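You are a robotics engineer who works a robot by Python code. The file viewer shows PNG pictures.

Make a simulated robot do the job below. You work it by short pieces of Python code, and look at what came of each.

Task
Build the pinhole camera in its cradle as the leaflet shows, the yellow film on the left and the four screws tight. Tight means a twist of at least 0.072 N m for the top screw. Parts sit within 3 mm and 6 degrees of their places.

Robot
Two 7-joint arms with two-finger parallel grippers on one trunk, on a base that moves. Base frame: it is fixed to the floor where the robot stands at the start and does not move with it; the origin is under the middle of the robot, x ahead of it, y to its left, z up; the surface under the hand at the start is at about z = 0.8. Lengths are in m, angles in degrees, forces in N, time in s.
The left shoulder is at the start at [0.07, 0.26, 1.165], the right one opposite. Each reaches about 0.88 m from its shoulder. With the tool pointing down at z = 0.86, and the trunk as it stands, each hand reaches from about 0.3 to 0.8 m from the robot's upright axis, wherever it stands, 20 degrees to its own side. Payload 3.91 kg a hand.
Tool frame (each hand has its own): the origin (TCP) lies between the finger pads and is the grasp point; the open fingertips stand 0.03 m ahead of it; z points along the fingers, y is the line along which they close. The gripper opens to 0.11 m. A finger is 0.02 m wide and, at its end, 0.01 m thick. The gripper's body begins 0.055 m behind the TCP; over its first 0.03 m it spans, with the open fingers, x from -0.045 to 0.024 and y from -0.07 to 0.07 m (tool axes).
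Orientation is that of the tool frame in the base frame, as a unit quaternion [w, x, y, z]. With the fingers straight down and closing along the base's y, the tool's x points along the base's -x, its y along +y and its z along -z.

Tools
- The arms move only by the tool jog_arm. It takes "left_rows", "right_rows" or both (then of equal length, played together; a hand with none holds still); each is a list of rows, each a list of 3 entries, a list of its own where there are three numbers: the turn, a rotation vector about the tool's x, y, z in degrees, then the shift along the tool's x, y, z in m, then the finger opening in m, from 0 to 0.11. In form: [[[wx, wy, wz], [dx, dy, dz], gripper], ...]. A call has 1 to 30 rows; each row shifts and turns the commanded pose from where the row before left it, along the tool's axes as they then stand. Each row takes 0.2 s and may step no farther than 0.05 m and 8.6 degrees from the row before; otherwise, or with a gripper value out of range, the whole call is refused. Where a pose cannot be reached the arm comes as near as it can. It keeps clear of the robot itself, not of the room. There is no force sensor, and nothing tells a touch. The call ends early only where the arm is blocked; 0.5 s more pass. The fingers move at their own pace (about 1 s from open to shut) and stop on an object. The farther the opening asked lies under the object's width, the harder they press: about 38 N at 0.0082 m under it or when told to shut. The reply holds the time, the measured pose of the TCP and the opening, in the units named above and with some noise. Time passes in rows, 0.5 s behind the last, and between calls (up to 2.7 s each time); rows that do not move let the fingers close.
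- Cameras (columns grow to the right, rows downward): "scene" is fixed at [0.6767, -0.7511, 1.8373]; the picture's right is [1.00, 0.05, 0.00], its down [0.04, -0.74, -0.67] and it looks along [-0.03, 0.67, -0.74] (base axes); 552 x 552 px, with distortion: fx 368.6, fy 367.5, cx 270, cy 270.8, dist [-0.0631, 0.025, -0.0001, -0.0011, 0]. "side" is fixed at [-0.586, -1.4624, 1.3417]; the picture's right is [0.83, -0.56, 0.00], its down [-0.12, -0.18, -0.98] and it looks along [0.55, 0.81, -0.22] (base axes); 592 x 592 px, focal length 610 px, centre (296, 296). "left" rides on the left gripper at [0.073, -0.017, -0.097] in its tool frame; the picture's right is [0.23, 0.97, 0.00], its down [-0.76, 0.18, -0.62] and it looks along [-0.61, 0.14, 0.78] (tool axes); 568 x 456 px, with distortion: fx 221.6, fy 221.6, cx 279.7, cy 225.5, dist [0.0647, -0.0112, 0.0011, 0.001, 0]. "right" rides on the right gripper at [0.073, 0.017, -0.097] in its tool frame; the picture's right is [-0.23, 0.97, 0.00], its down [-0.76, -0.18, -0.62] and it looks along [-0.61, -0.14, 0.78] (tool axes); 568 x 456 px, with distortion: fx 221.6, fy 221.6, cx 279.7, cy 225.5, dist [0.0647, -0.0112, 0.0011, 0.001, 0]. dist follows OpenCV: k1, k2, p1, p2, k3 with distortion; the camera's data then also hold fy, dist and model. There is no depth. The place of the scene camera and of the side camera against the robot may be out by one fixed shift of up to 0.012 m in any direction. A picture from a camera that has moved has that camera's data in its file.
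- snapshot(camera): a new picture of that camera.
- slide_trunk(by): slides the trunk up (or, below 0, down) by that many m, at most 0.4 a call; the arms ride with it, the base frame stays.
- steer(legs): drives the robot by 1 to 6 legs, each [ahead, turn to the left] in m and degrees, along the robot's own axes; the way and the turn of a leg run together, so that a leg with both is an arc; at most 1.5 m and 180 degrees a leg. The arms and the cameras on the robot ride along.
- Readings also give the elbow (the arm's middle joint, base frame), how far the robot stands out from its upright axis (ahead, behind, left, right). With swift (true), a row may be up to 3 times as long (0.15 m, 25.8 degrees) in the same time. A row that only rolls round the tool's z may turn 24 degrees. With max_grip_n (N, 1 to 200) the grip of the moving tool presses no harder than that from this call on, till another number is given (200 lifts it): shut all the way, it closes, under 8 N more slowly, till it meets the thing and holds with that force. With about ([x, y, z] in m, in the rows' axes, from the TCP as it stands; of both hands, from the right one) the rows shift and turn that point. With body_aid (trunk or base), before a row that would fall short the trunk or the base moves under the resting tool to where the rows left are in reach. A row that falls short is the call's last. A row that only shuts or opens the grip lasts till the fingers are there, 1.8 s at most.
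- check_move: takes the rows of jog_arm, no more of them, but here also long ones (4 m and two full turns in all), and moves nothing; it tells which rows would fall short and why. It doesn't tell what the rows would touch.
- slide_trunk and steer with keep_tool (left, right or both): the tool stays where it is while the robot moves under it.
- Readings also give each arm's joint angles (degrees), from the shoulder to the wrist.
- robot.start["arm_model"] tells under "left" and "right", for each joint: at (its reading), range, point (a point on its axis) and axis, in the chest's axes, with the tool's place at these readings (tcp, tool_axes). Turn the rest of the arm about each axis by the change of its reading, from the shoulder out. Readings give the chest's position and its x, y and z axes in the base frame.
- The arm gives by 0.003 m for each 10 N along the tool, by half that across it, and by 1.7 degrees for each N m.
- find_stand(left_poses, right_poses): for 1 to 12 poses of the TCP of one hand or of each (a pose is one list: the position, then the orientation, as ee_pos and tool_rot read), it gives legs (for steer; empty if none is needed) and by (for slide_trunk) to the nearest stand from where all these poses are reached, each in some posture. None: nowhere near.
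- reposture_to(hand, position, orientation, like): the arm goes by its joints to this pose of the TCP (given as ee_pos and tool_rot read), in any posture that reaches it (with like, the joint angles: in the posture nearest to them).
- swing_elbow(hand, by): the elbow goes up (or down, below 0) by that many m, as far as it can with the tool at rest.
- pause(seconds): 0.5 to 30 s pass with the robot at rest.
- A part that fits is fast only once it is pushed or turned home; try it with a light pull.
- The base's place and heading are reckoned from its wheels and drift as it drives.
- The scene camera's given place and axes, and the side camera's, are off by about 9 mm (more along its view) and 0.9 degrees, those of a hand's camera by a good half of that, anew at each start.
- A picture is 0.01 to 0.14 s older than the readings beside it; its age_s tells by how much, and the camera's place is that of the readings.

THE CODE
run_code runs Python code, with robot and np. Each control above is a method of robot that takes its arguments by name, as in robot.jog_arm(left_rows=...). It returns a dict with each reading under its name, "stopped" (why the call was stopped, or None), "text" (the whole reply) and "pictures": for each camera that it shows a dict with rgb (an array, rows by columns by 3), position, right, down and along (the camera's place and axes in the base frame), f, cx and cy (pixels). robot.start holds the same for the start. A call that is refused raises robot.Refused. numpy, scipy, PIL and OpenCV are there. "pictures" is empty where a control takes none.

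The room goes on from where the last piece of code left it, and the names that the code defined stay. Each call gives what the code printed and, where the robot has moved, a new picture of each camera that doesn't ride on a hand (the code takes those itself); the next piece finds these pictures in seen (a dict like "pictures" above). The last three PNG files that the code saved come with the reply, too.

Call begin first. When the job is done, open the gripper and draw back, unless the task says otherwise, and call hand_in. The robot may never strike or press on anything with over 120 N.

Request:
begin()

```text
The code runs in /workdir/runs/start0.
time: 0.0
left_ee_pos: [0.382, 0.0584, 1.0468]
left_tool_rot: [0.001, 0.0, 1.0, 0.0]
left_opening: 0.11
left_joint angles: [113.6, 10.4, -86.0, 123.1, -83.6, 23.9, -155.2]
left_elbow: [0.4141, 0.299, 1.3189]
right_ee_pos: [0.5115, -0.372, 1.1007]
right_tool_rot: [0.0, 0.0, 1.0, 0.001]
right_opening: 0.1101
right_joint angles: [134.5, 41.1, -124.7, 97.4, -83.6, 31.4, 137.9]
right_elbow: [0.2965, -0.4893, 1.3659]
trunk travel left (down, up): [-0.675, 0.265]
robot x, y, heading: [0.0004, 0.0023, -0.0]
stands out: [0.566, 0.284, 0.366, 0.573]
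chest position: [0.0009, 0.0002, 1.1653]
chest axes: [[1.0, 0.0, -0.0002], [0.0, 1.0, 0.0001], [0.0002, -0.0001, 1.0]]
at 0 s; pictures: scene, side
```

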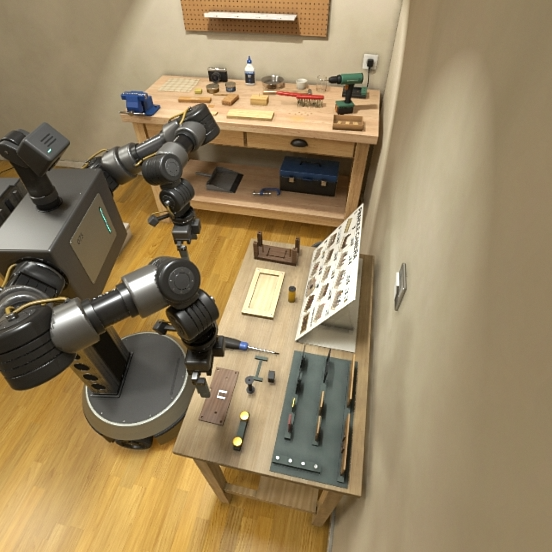

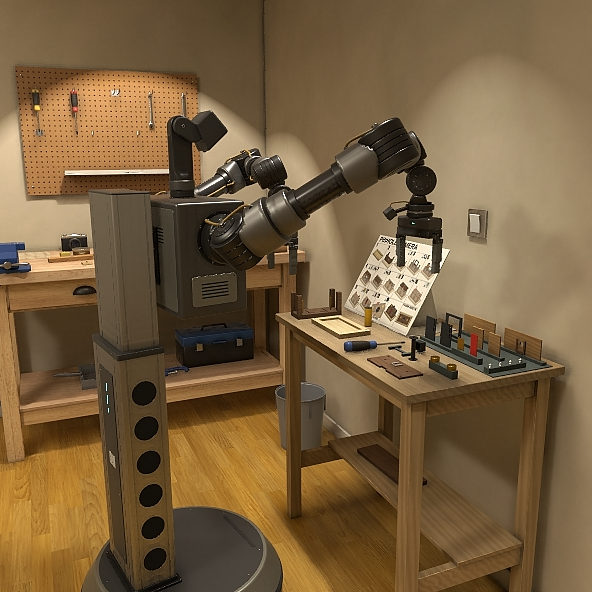

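```python
import cv2, json
from PIL import Image
print(robot.start.keys())
for k,v in robot.start.items():
    if k not in('pictures','text'): print(k,v)
def save(p,name,scale=1):
    im=Image.fromarray(p['rgb'])
    if scale!=1: im=im.resize((int(im.width*scale),int(im.height*scale)),Image.LANCZOS)
    im.save(name)
for c in ['left','right']:
    r=robot.snapshot(camera=c)
    p=r['pictures'][c]
    print({k:v for k,v in p.items() if k!='rgb'})
    save(p,c+'.png',2)
save(robot.start['pictures']['scene'],'scene.png',2)
```

```text
dict_keys(['stopped', 'text', 'time', 'left_ee_pos', 'left_tool_rot', 'left_opening', 'left_joint angles', 'left_elbow', 'right_ee_pos', 'right_tool_rot', 'right_opening', 'right_joint angles', 'right_elbow', 'trunk travel left (down, up)', 'robot x, y, heading', 'stands out', 'chest position', 'chest axes', 'pictures', 'arm_model'])
stopped None
time 0.0
left_ee_pos [0.382, 0.0584, 1.0468]
left_tool_rot [0.001, 0.0, 1.0, 0.0]
left_opening 0.11
left_joint angles [113.6, 10.4, -86.0, 123.1, -83.6, 23.9, -155.2]
left_elbow [0.4141, 0.299, 1.3189]
right_ee_pos [0.5115, -0.372, 1.1007]
right_tool_rot [0.0, 0.0, 1.0, 0.001]
right_opening 0.1101
right_joint angles [134.5, 41.1, -124.7, 97.4, -83.6, 31.4, 137.9]
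right_elbow [0.2965, -0.4893, 1.3659]
trunk travel left (down, up) [-0.675, 0.265]
robot x, y, heading [0.0004, 0.0023, -0.0]
stands out [0.566, 0.284, 0.366, 0.573]
chest position [0.0009, 0.0002, 1.1653]
chest axes [[1.0, 0.0, -0.0002], [0.0, 1.0, 0.0001], [0.0002, -0.0001, 1.0]]
arm_model {'left': {'at': [113.61, 10.42, -85.98, 123.09, -83.65, 23.89, -155.17], 'range': [[-66.0, 170.0], [-23.0, 147.0], [-147.0, 147.0], [2.0, 144.0], [-84.0, 84.0], [-115.0, 115.0], [-172.0, 172.0]], 'point': [[0.0698, 0.188, 0.0001], [0.0698, 0.2603, 0.0], [0.1721, 0.2809, 0.0448], [0.415, 0.2984, 0.1534], [0.3533, 0.0728, 0.1426], [0.3818, 0.0596, 0.0717], [0.3817, 0.0595, 0.0167]], 'axis': [[0.0, -1.0, 0.0001], [-0.4007, 0.0001, 0.9162], [-0.9011, -0.181, -0.3941], [0.4113, -0.0691, -0.9089], [-0.8299, 0.3839, -0.4048], [0.4201, 0.9075, -0.0006], [0.0004, 0.0005, 1.0]], 'slides': [False, False, False, False, False, False, False], 'tcp': [0.3817, 0.0595, -0.1183], 'tool_axes': [[-1.0, 0.0001, 0.0004], [0.0001, 1.0, -0.0005], [-0.0004, -0.0005, -1.0]]}, 'right': {'at': [134.53, 41.15, -124.73, 97.41, -83.65, 31.36, 137.92], 'range': [[-66.0, 170.0], [-23.0, 147.0], [-147.0, 147.0], [2.0, 144.0], [-84.0, 84.0], [-115.0, 115.0], [-172.0, 172.0]], 'point': [[0.0698, -0.1876, 0.0001], [0.0698, -0.26, 0.0001], [0.1307, -0.3347, 0.0601], [0.2972, -0.4898, 0.1992], [0.4815, -0.3454, 0.1933], [0.5114, -0.3725, 0.1271], [0.5114, -0.3725, 0.0721]], 'axis': [[0.0, -1.0, 0.0001], [0.7014, -0.0001, -0.7128], [0.5367, -0.6579, 0.5283], [-0.3093, 0.4291, 0.8487], [0.6335, -0.5726, 0.5204], [0.6706, 0.7418, -0.0003], [-0.0002, -0.0001, -1.0]], 'slides': [False, False, False, False, False, False, False], 'tcp': [0.5113, -0.3725, -0.0629], 'tool_axes': [[-1.0, 0.0006, 0.0002], [0.0006, 1.0, -0.0001], [-0.0002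, -0.0001, -1.0]]}}
{'position': array([0.3101, 0.0419, 1.1426]), 'right': array([-2.263e-01,  9.741e-01,  6.000e-04]), 'down': array([0.7625, 0.1767, 0.6224]), 'along': array([ 0.6061,  0.1414, -0.7826]), 'f': 221.6, 'cx': 279.7, 'cy': 225.5, 'fy': 221.6, 'dist': array([ 0.0647, -0.0112,  0.0011,  0.001 ,  0.    ]), 'model': 'radial', 'age_s': 0.095}
{'position': array([ 0.4392, -0.3577,  1.1981]), 'right': array([ 2.270e-01,  9.739e-01, -2.000e-04]), 'down': array([ 0.7621, -0.1775,  0.6226]), 'along': array([ 0.6064, -0.1415, -0.7825]), 'f': 221.6, 'cx': 279.7, 'cy': 225.5, 'fy': 221.6, 'dist': array([ 0.0647, -0.0112,  0.0011,  0.001 ,  0.    ]), 'model': 'radial', 'age_s': 0.086}
at 0 s; pictures: left.png, right.png, scene.png
```

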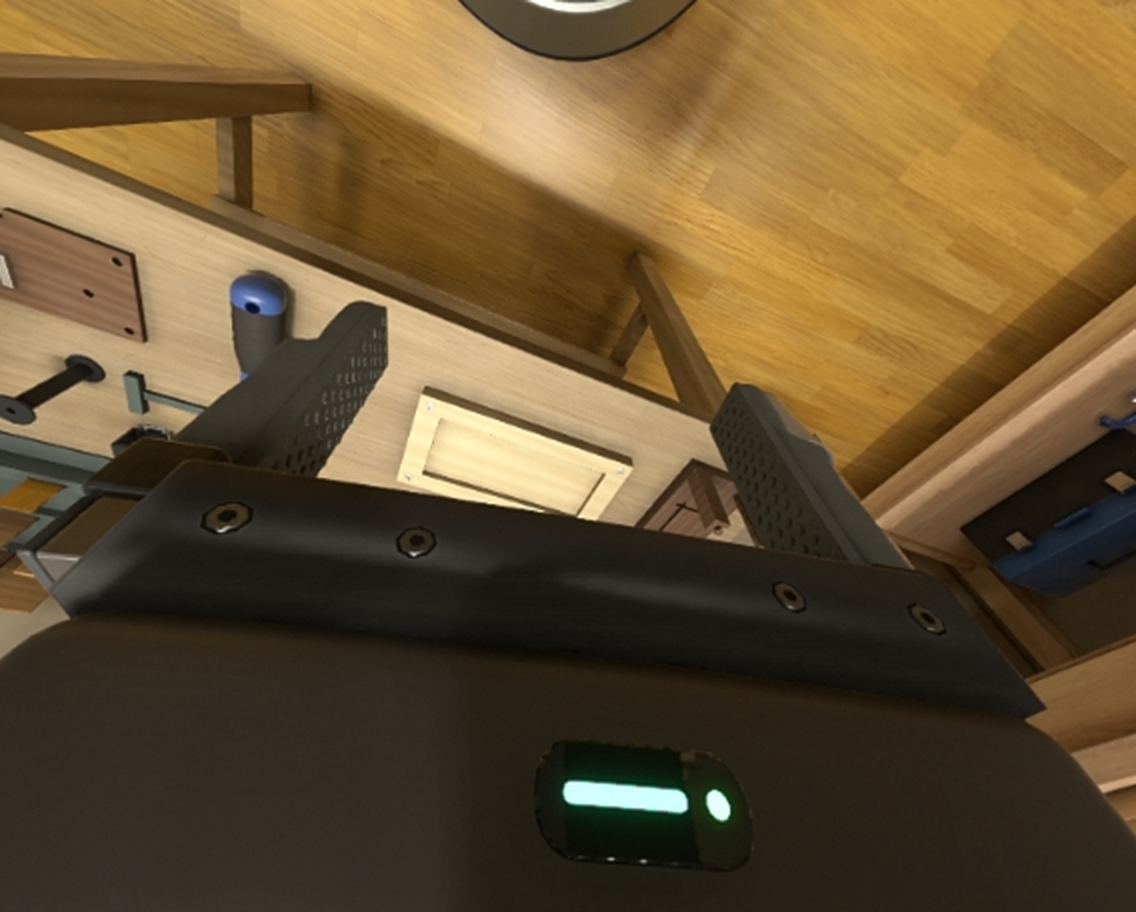

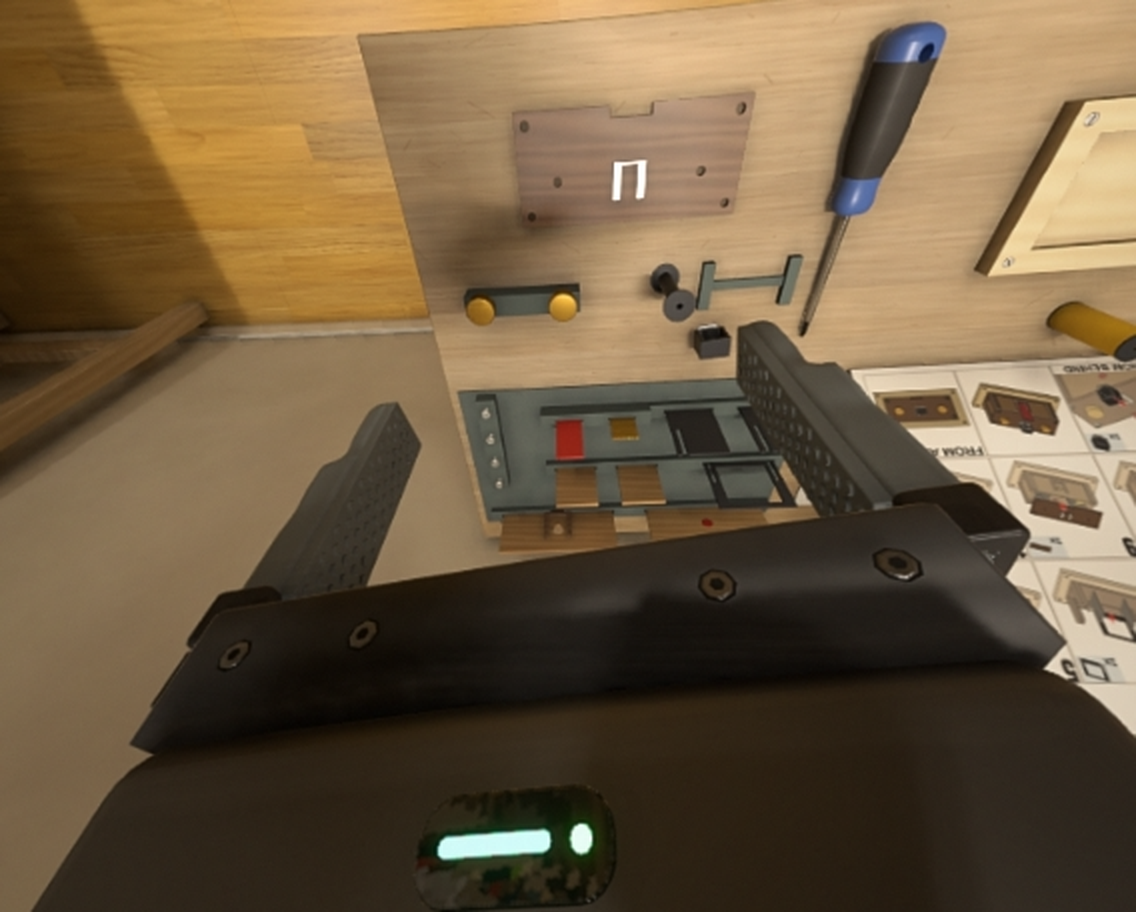

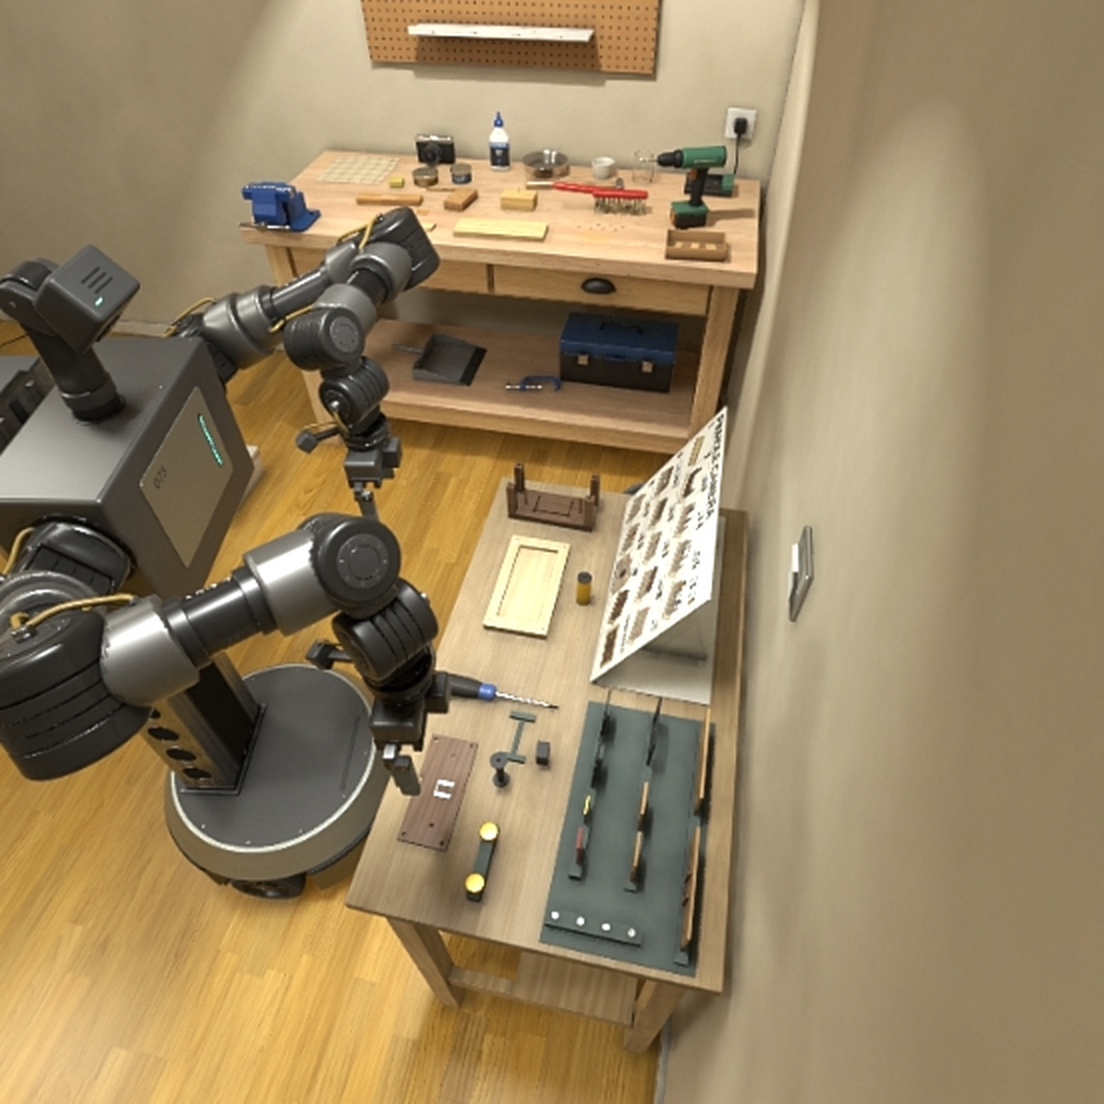

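```python
lib = r'''
import numpy as np, cv2, json, time
from PIL import Image, ImageDraw
from scipy.spatial.transform import Rotation as Rot
np.set_printoptions(precision=4,suppress=True,linewidth=150)
def q2R(q): return Rot.from_quat([q[1],q[2],q[3],q[0]]).as_matrix()
def R2q(R):
    q=Rot.from_matrix(R).as_quat(); return [float(q[3]),float(q[0]),float(q[1]),float(q[2])]
def Rx(a): return Rot.from_euler('x',a,degrees=True).as_matrix()
def Ry(a): return Rot.from_euler('y',a,degrees=True).as_matrix()
def Rz(a): return Rot.from_euler('z',a,degrees=True).as_matrix()
DOWN=np.diag([-1.,1,-1])
def Kof(p): return np.array([[p['f'],0,p['cx']],[0,p.get('fy',p['f']),p['cy']],[0,0,1.]])
def Dof(p): return np.array(p.get('dist',np.zeros(5)),float)
def Cof(p):
    M=np.array([p['right'],p['down'],p['along']],float).T
    u,s,vt=np.linalg.svd(M); return u@vt
def ray(p,uv):
    uv=np.array(uv,float).reshape(-1,1,2)
    n=cv2.undistortPointsIter(uv,Kof(p),Dof(p),None,None,(3,50,1e-9)).reshape(-1,2)
    d=np.c_[n,np.ones(len(n))]@Cof(p).T
    d/=np.linalg.norm(d,axis=1)[:,None]
    return d if len(d)>1 else d[0]
def proj(p,X):
    X=np.array(X,float); one=X.ndim==1
    c=(X.reshape(-1,3)-np.array(p['position']))@Cof(p)
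    x=c[:,0]/c[:,2]; y=c[:,1]/c[:,2]; r2=x*x+y*y
    k1,k2,p1,p2,k3=Dof(p)
    f=1+k1*r2+k2*r2**2+k3*r2**3
    xd=x*f+2*p1*x*y+p2*(r2+2*x*x); yd=y*f+p1*(r2+2*y*y)+2*p2*x*y
    K=Kof(p)
    uv=np.c_[K[0,0]*xd+K[0,2],K[1,1]*yd+K[1,2]]
    return uv[0] if one else uv
def onz(p,uv,z):
    d=np.atleast_2d(ray(p,uv)); o=np.array(p['position'])
    X=o+d*((z-o[2])/d[:,2])[:,None]
    return X if len(X)>1 else X[0]
def onplane(p,uv,P0,n):
    d=np.atleast_2d(ray(p,uv)); o=np.array(p['position']); n=np.array(n,float)
    X=o+d*(((np.array(P0)-o)@n)/(d@n))[:,None]
    return X if len(X)>1 else X[0]
def tri(obs):
    A=np.zeros((3,3)); b=np.zeros(3)
    for p,uv in obs:
        d=ray(p,uv); M=np.eye(3)-np.outer(d,d); A+=M; b+=M@np.array(p['position'])
    X=np.linalg.solve(A,b)
    return X,[round(float(np.linalg.norm(proj(p,X)-np.array(uv))),2) for p,uv in obs]
def save(p,name,scale=1):
    im=Image.fromarray(p['rgb'] if isinstance(p,dict) else p)
    if scale!=1: im=im.resize((int(im.width*scale),int(im.height*scale)),Image.LANCZOS)
    im.save(name)
def rectify(p,O,U,V,w,h,res):
    # O top-left, U right dir, V down dir; w,h in m ; res m/px
    W=int(round(w/res)); H=int(round(h/res))
    uu,vv=np.meshgrid(np.arange(W)*res,np.arange(H)*res)
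    X=np.array(O)+uu[...,None]*np.array(U)+vv[...,None]*np.array(V)
    uv=proj(p,X.reshape(-1,3)).reshape(H,W,2).astype(np.float32)
    return cv2.remap(p['rgb'],uv[...,0],uv[...,1],cv2.INTER_CUBIC)
'''
open('lib.py','w').write(lib); exec(lib)
S0=robot.start['pictures']
for a,b in [((363,204),(381,235)),((356,300),(449,249)),((296,340),(405,335)),((314,248),(345,305))]:
    print(tri([(S0['scene'],a),(S0['side'],b)]))
for n,uv in dict(cradle=(264,293),film=(292,301),top=(219,395),bottom=(276,257),tc1=(174,452),tc2=(361,495),tc3=(252,239),tc4=(374,256),screws=(296,462)).items():
    print(n,onz(S0['scene'],uv,0.8))
```

```text
(array([0.9445, 0.2457, 1.0682]), [2.12, 1.91])
(array([ 0.8754, -0.1552,  1.066 ]), [0.7, 0.59])
(array([ 0.7316, -0.1229,  0.801 ]), [0.62, 0.64])
(array([0.8054, 0.2831, 0.8128]), [2.65, 2.79])
cradle [0.6154 0.0691 0.8   ]
film [0.7161 0.0379 0.8   ]
top [ 0.5069 -0.3175  0.8   ]
bottom [0.6516 0.2509 0.8   ]
tc1 [ 0.4091 -0.4816  0.8   ]
tc2 [ 0.894  -0.5604  0.8   ]
tc3 [0.5496 0.3489 0.8   ]
tc4 [1.0376 0.2755 0.8   ]
screws [ 0.7322 -0.4898  0.8   ]
at 0 s; pictures: none, as the robot has not moved
```

```python
lib2 = r'''
ST={'last':None,'cmd':{},'grip':{'left':0.11,'right':0.11}}
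def upd(r):
    if 'left_ee_pos' in r: ST['last']=r
    return r
def meas(h,r=None):
    r=r or ST['last']
    return np.array(r[h+'_ee_pos']),q2R(r[h+'_tool_rot'])
def resync(h=None):
    for k in ([h] if h else ['left','right']): ST['cmd'][k]=meas(k)
def mkrows(p0,R0,p1,R1,g,step=0.045,ang=8.0):
    rv=Rot.from_matrix(R0.T@R1).as_rotvec(degrees=True)
    a=np.linalg.norm(rv)
    if a>1 and abs(rv[2])/a>0.999999: ang=ang*2.5
    n=max(1,int(np.ceil(max(np.linalg.norm(p1-p0)/step,a/ang)-1e-9)))
    rows=[]; R=R0.copy(); dR=Rot.from_rotvec(rv/n,degrees=True).as_matrix()
    for i in range(n):
        rows.append([[float(x) for x in rv/n],[float(x) for x in R.T@((p1-p0)/n)],float(g)])
        R=R@dR
    return rows
def status(h):
    r=ST['last']; p,R=meas(h); pc,Rc=ST['cmd'][h]
    print(h,'t',r['time'],'pos',p,'err mm',np.round((p-pc)*1000,1),'rot err',np.round(Rot.from_matrix(R@Rc.T).as_rotvec(degrees=True),2),'open',r[h+'_opening'],'J',r[h+'_joint angles'],'stop',r['stopped'])
def check(h,p1,R1):
    p0,R0=ST['cmd'][h]
    rows=mkrows(p0,R0,np.array(p1,float),R1,ST['grip'][h])
    if len(rows)>30: rows=mkrows(p0,R0,np.array(p1,float),R1,ST['grip'][h],0.2,30)
    r=robot.check_move(**{h+'_rows':rows}); return r['text']
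def goto(h,p1=None,R1=None,g=None,step=0.045,ang=8.0,quiet=False,**kw):
    p0,R0=ST['cmd'][h]
    p1=p0 if p1 is None else np.array(p1,float); R1=R0 if R1 is None else R1
    g=ST['grip'][h] if g is None else g
    ST['grip'][h]=g
    rows=mkrows(p0,R0,p1,R1,g,step,ang)
    for i in range(0,len(rows),30):
        r=upd(robot.jog_arm(**{h+'_rows':rows[i:i+30]},**kw))
        if r['stopped']:
            print('STOPPED',r['text']); resync(h); raise RuntimeError('stopped')
    ST['cmd'][h]=(p1,R1)
    if not quiet: status(h)
    return r
def snap(c):
    r=robot.snapshot(camera=c); upd(r); p=r['pictures'][c]
    if c in('left','right') and c+'_ee_pos' in r: p['tcp'],p['R']=meas(c,r)
    return p
'''
open('lib2.py','w').write(lib2); exec(lib2)
upd(robot.start); resync()
r=robot.snapshot(camera='left'); print(r['text'])
LO=np.array([0.9445,0.2457,1.067]); 
LU=np.array([-0.07,-0.403,0]); LU/=np.linalg.norm(LU)
LV=np.array([-0.1415,0.0348,-0.262]); LV-=LU*(LV@LU); LV/=np.linalg.norm(LV)
LN=-np.cross(LU,LV); print(LN)
# tool z into leaflet, tool x up
RL=np.array([-LV,np.cross(-LN,-LV),-LN]).T; print(RL,np.linalg.det(RL))
C=LO+LU*0.205+LV*0.15
pl=C+LN*0.2+LV*0.04
print(pl)
print(check('left',pl,RL))
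print(check('left',pl,RL@Rz(180)))
print(robot.find_stand(left_poses=[list(pl)+R2q(RL)])['text'])
```

```text
taken
[-0.8615  0.1496  0.4852]
[[ 0.478  -0.1711  0.8615]
 [-0.083  -0.9852 -0.1496]
 [ 0.8744  0.     -0.4852]] 1.0
[0.6463 0.0894 0.9979]
every row is in reach
left hand would fall short: row 8 (row 8: joint 3, 7 at its end (1 is at the shoulder); short by 0.02 m and 4.0 degrees; another posture of the arm reaches the last pose; with body_aid the robot looks for a place from which the rows are in reach)
legs: []
by: 0.0
at 0 s; pictures: scene, side
```

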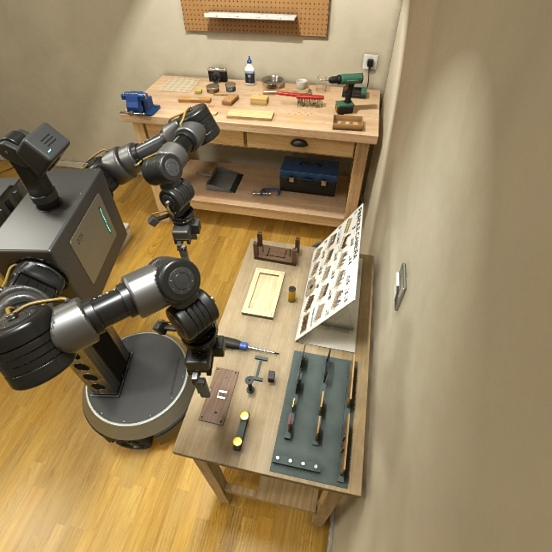

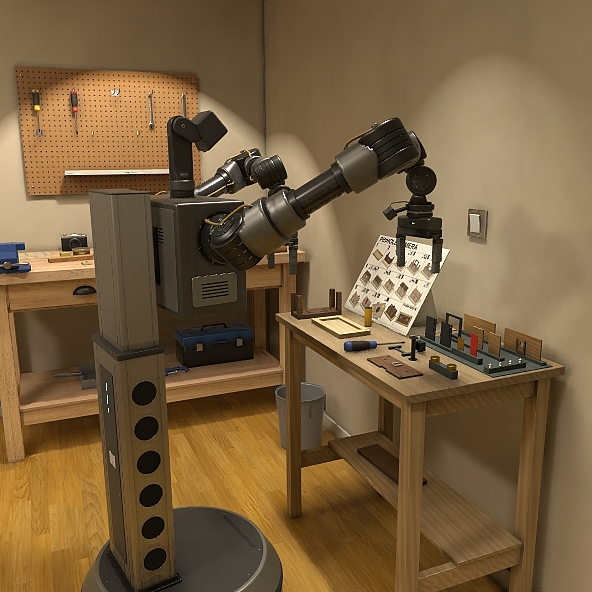

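```python
def snap(c):
    r=robot.snapshot(camera=c); p=r['pictures'][c]
    if c in('left','right'): p['tcp'],p['R']=meas(c)
    return p
r=goto('left',pl,RL)
print(r['text'], r['pictures'].keys())
p=snap('left'); save(p,'a.png',2); LP=[p]
```

```text
left t 4.9 pos [0.6454 0.09   0.9957] err mm [-0.9  0.6 -2.2] rot err [-0.15  0.09  0.17] open 0.11 J [89.3, 23.0, -89.3, 108.5, -66.3, -58.4, -27.8] stop None
time: 4.9
left_ee_pos: [0.6454, 0.09, 0.9957]
left_tool_rot: [0.044, 0.859, -0.072, 0.505]
left_opening: 0.11
left_joint angles: [89.3, 23.0, -89.3, 108.5, -66.3, -58.4, -27.8]
left_elbow: [0.4287, 0.3824, 1.1577]
right_ee_pos: [0.5119, -0.3724, 1.1003]
right_tool_rot: [0.0, 0.0, 1.0, 0.001]
right_opening: 0.1101
right_joint angles: [134.7, 41.0, -124.5, 97.0, -84.2, 31.6, 137.5]
right_elbow: [0.2949, -0.4882, 1.3638]
left joints allow a turn about the tool's z of: [170.0, -360.0]
trunk travel left (down, up): [-0.675, 0.265]
robot x, y, heading: [0.0004, 0.0023, -0.0]
stands out: [0.687, 0.284, 0.437, 0.573]
chest position: [-0.0, 0.0001, 1.1604]
chest axes: [[1.0, 0.0, -0.0004], [0.0, 1.0, 0.0005], [0.0004, -0.0005, 1.0]] dict_keys([])
at 5 s; pictures: scene, side, a.png
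```

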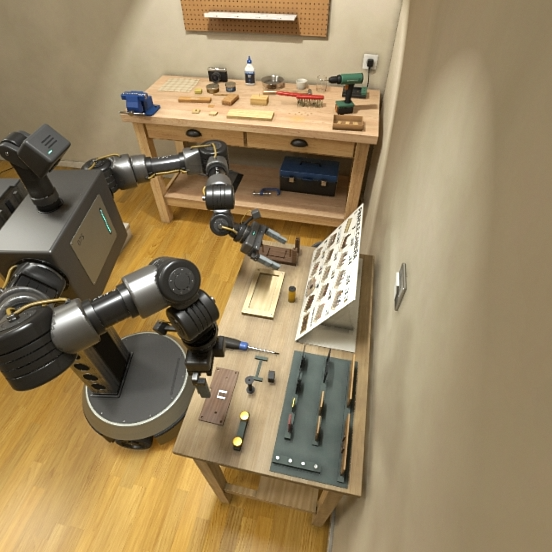

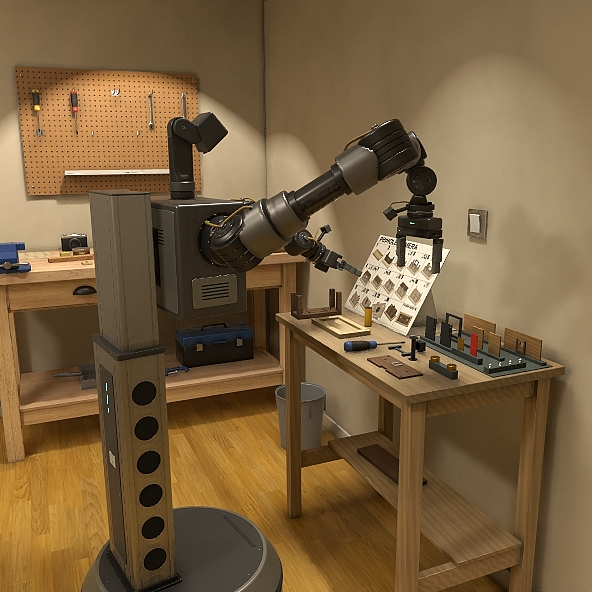

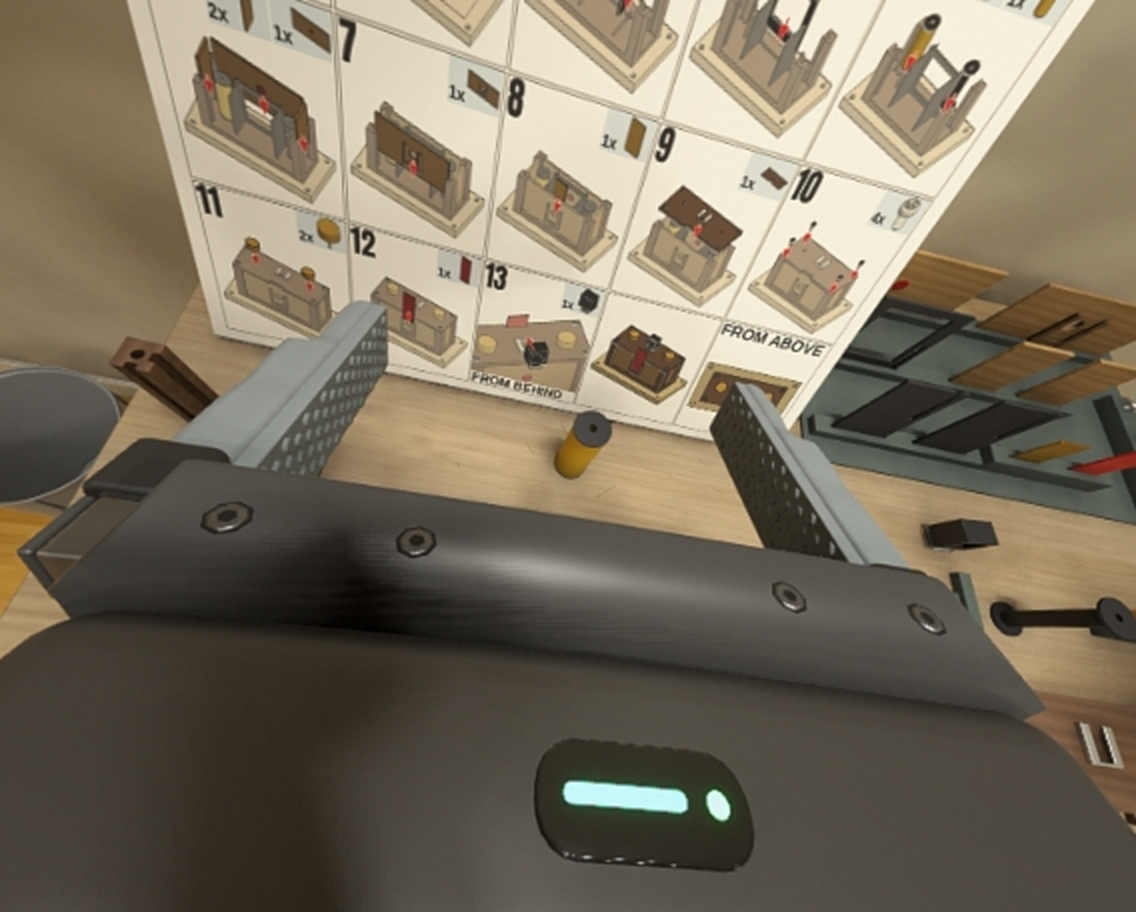

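```python
r=goto('left',pl-LV*0.07,RL@Ry(10))
p=snap('left'); save(p,'a.png',2); LP.append(p)
save(rectify(p,LO-LU*0.02-LV*0.02,LU,LV,0.45,0.34,0.0004),'b.png')
save(rectify(LP[0],LO-LU*0.02-LV*0.02,LU,LV,0.45,0.34,0.0004),'c.png')
```

```text
left t 6.0 pos [0.6799 0.0841 1.059 ] err mm [ 0.1  0.5 -0.1] rot err [-0.02  0.34  0.24] open 0.11 J [92.5, 24.2, -89.4, 105.6, -52.3, -61.7, -41.2] stop None
at 6 s; pictures: scene, side, a.png, b.png, c.png
```

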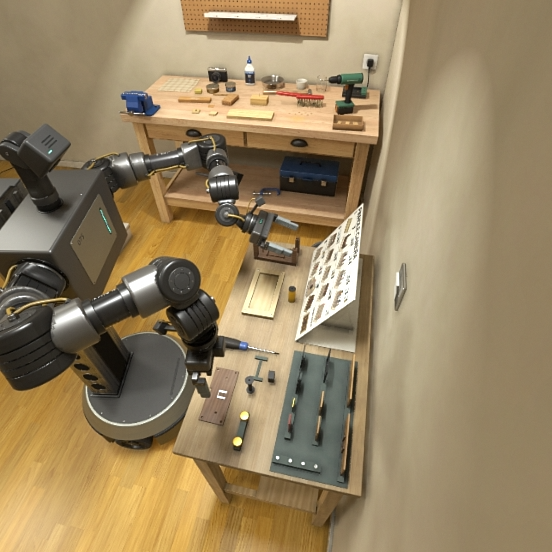

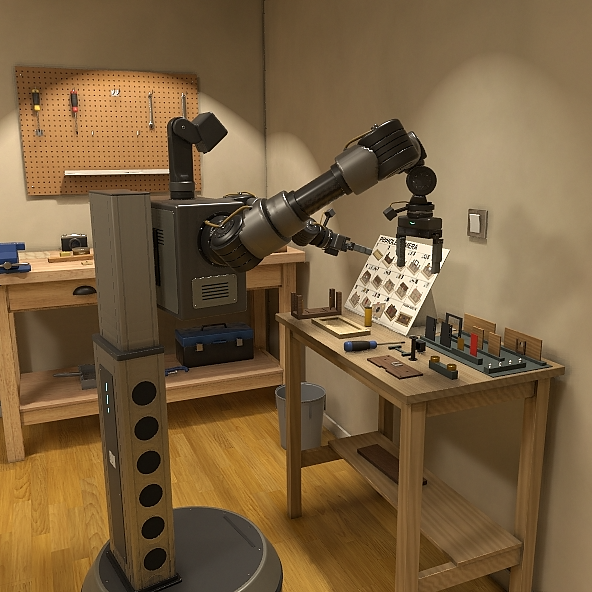

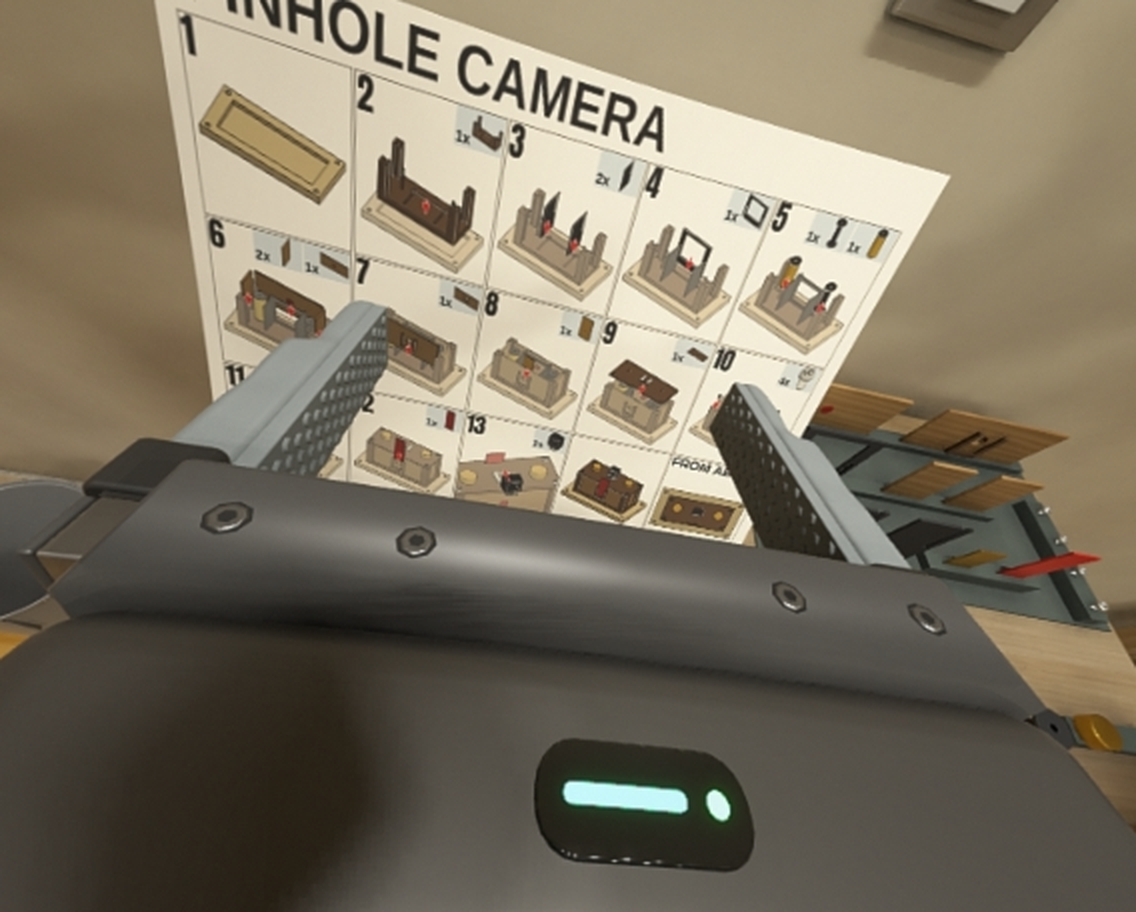

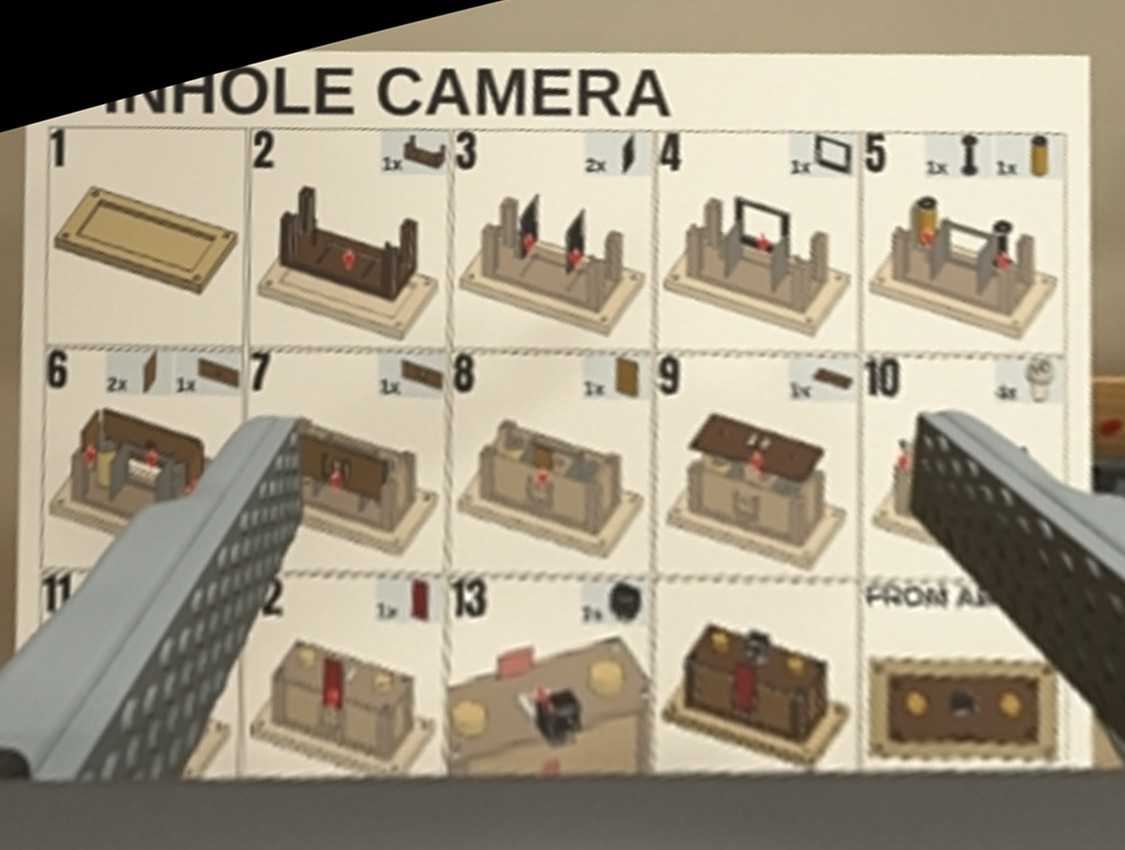

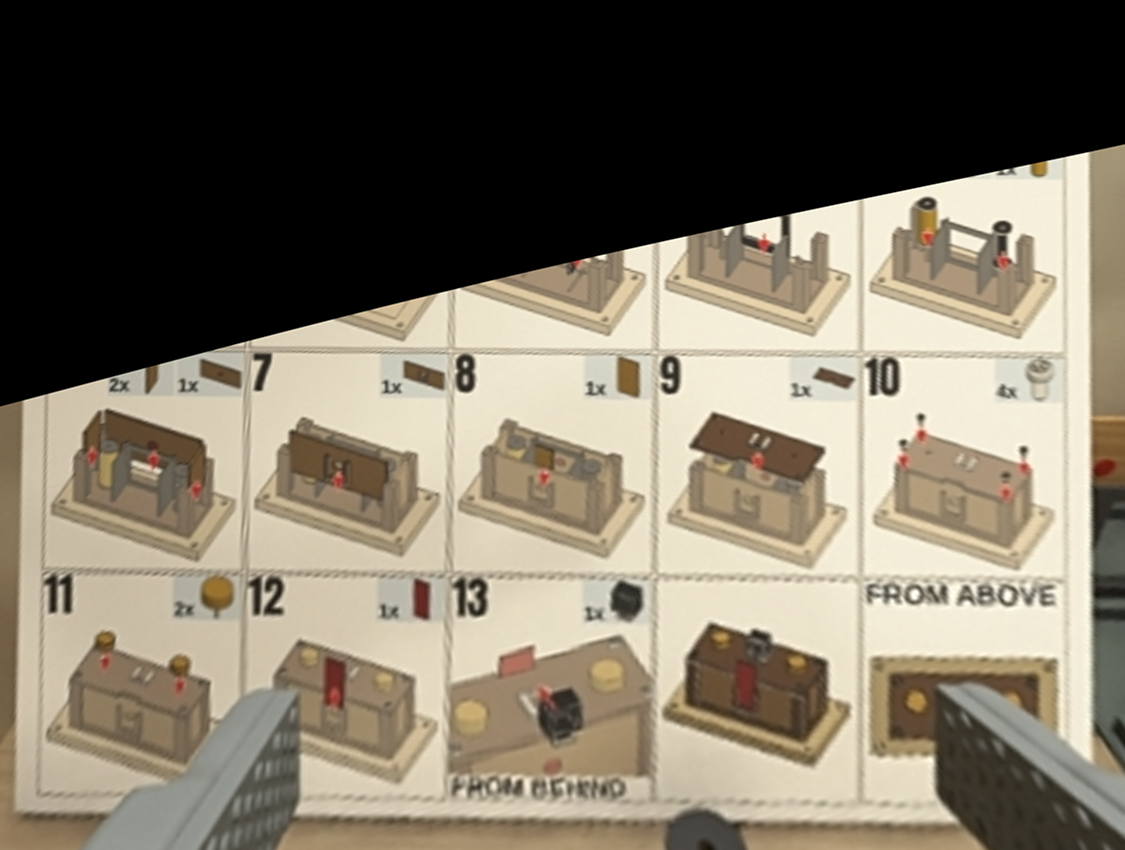

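```python
CAMOFF={'left':np.array([0.073,-0.017,-0.097]),'right':np.array([0.073,0.017,-0.097])}
def dtool(h,uv):
    p=LP[0]; d=q2R([0.044,0.859,-0.072,0.505]).T@ray(p,uv)
    return d
def panel(i,j): return LO+LU*((45+204*(j+.5))*0.0004-0.02)+LV*((130+222*(i+.5))*0.0004-0.02)
dt=dtool('left',(285,85)); print(dt)
PAN={}
def scan(i,j,R,dist=0.165):
    T=panel(i,j); pos=T-dist*(R@dt)-R@CAMOFF['left']
    tips=[pos+R@np.array([sx*0.01,sy*0.066,0.03]) for sx in(-1,1) for sy in(-1,1)]
    cl=min((t-LO)@LN for t in tips)
    print(i,j,pos,'clear',cl)
    assert cl>0.018
    c=check('left',pos,R)
    if 'every' not in c: print(c); return
    goto('left',pos,R,quiet=True)
    ps=[snap('left') for k in range(2)]
    PAN[i,j]=np.mean([rectify(p,T-LU*0.045-LV*0.048,LU,LV,0.09,0.096,0.00018).astype(float) for p in ps],0).astype(np.uint8)
    LP.append(ps[0])
for i,j in [(0,2),(0,1),(0,0),(1,0),(1,1),(1,2),(1,3),(1,4),(0,4),(0,3)]:
    scan(i,j,RL@Ry(3 if i==0 else -3),0.165 if i==0 else 0.17)
def mosaic(keys,n,name):
    ims=[PAN.get(k,np.zeros((533,500,3),np.uint8)) for k in keys]
    save(np.vstack([np.hstack(ims[a:a+n]) for a in range(0,len(ims),n)]),name)
mosaic([(0,1),(0,2),(0,3),(0,4)],2,'a.png'); mosaic([(1,0),(1,1),(1,2),(1,3)],2,'b.png'); mosaic([(0,0),(1,4)],2,'c.png')
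```

```text
[-0.1098  0.044   0.993 ]
0 2 [0.7888 0.0578 0.9802] clear 0.03339478439391961
0 1 [0.8028 0.1382 0.9802] clear 0.03339478439391968
0 0 [0.8168 0.2186 0.9802] clear 0.033394784393919734
1 0 [0.7689 0.2272 0.9146] clear 0.044068308939669204
1 1 [0.7549 0.1468 0.9146] clear 0.044068308939669135
1 2 [0.741  0.0664 0.9146] clear 0.044068308939669065
1 3 [ 0.727  -0.014   0.9146] clear 0.044068308939669204
1 4 [ 0.713  -0.0944  0.9146] clear 0.04406830893966915
0 4 [ 0.7609 -0.103   0.9802] clear 0.033394784393919665
0 3 [ 0.7749 -0.0226  0.9802] clear 0.033394784393919734
at 16 s; pictures: scene, side, a.png, b.png, c.png
```

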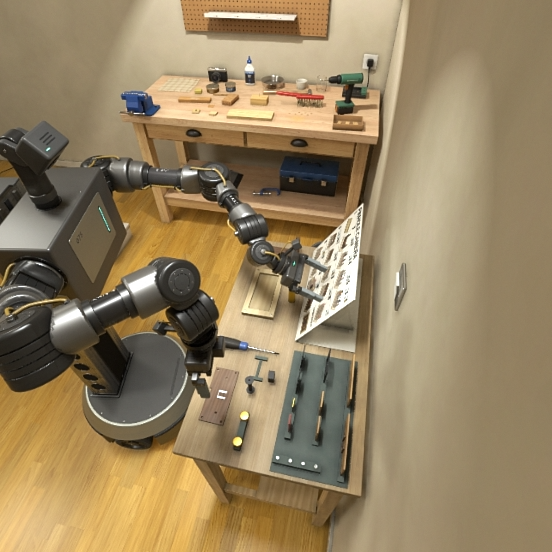

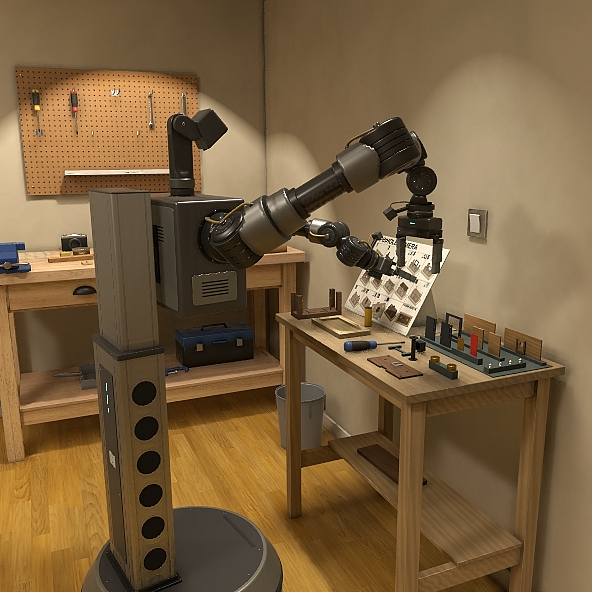

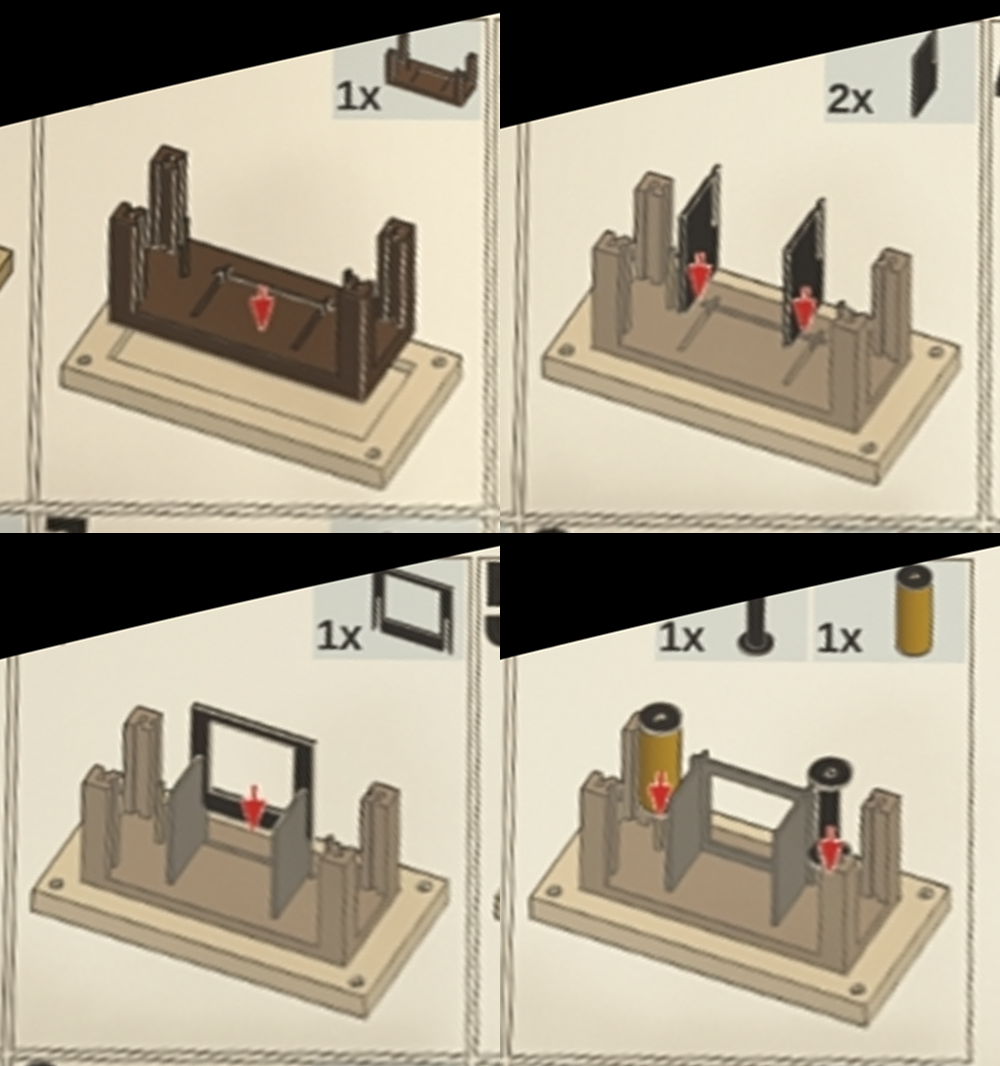

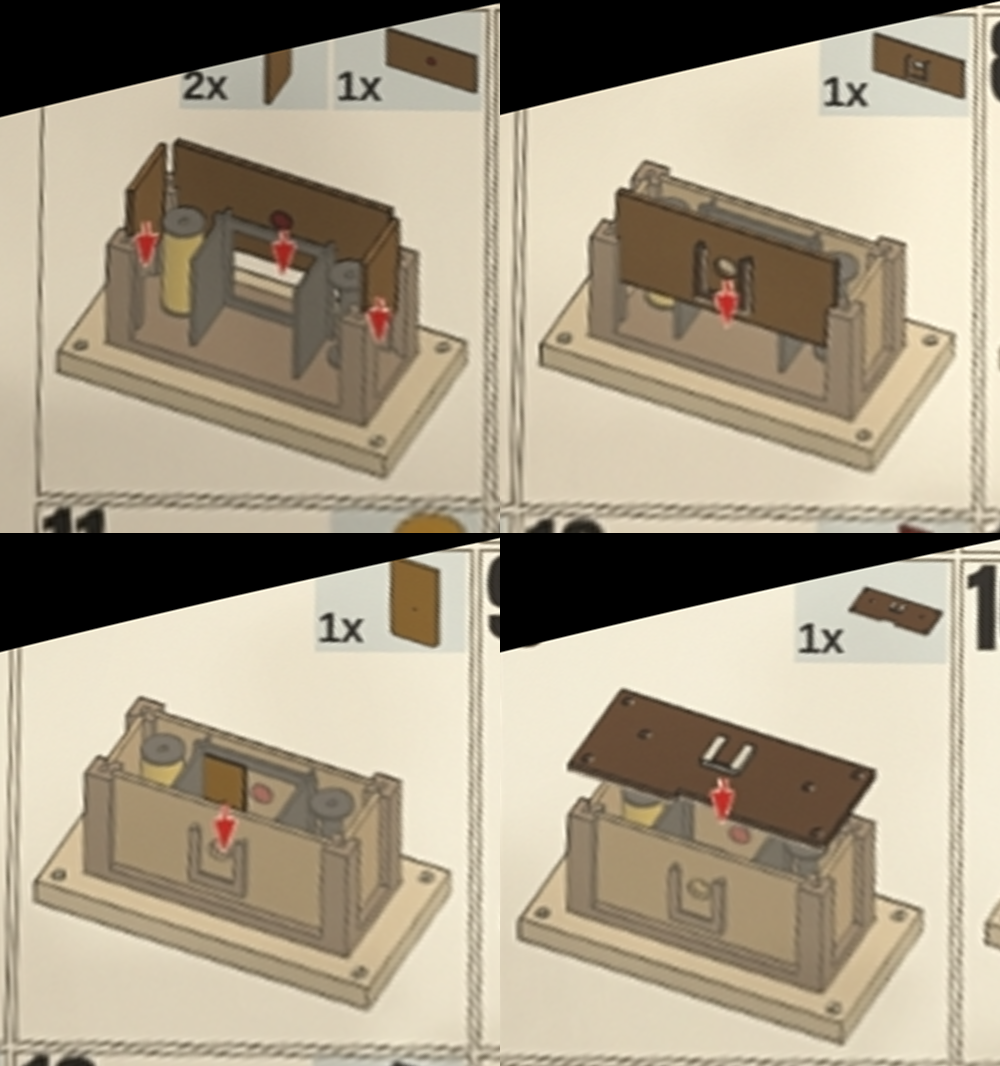

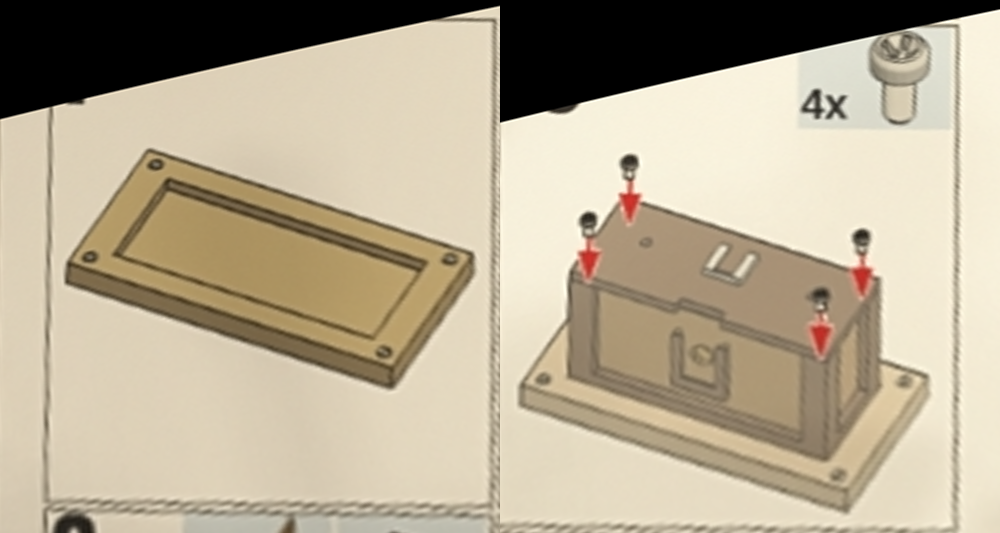

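```python
dt=dtool('left',(285,115))
goto('left',ST['cmd']['left'][0]+LN*0.03,quiet=True)
for i,j in [(2,3),(2,4),(2,2),(2,1),(2,0)]:
    R=RL@Ry(-14); pos=panel(i,j)-0.215*(R@dt)-R@CAMOFF['left']; print(pos)
    assert pos[2]>0.895
    scan(i,j,R,0.215)
mosaic([(2,0),(2,1),(2,2),(2,3)],2,'a.png'); mosaic([(2,4)],1,'b.png'); save(LP[-1],'c.png',2)
```

```text
[0.6731 0.0024 0.9007]
2 3 [0.6731 0.0024 0.9007] clear 0.08515539123503334
[ 0.6592 -0.078   0.9007]
2 4 [ 0.6592 -0.078   0.9007] clear 0.08515539123503328
[0.6871 0.0828 0.9007]
2 2 [0.6871 0.0828 0.9007] clear 0.08515539123503323
[0.7011 0.1632 0.9007]
2 1 [0.7011 0.1632 0.9007] clear 0.08515539123503328
[0.715  0.2436 0.9007]
2 0 [0.715  0.2436 0.9007] clear 0.08515539123503334
at 24 s; pictures: scene, side, a.png, b.png, c.png
```

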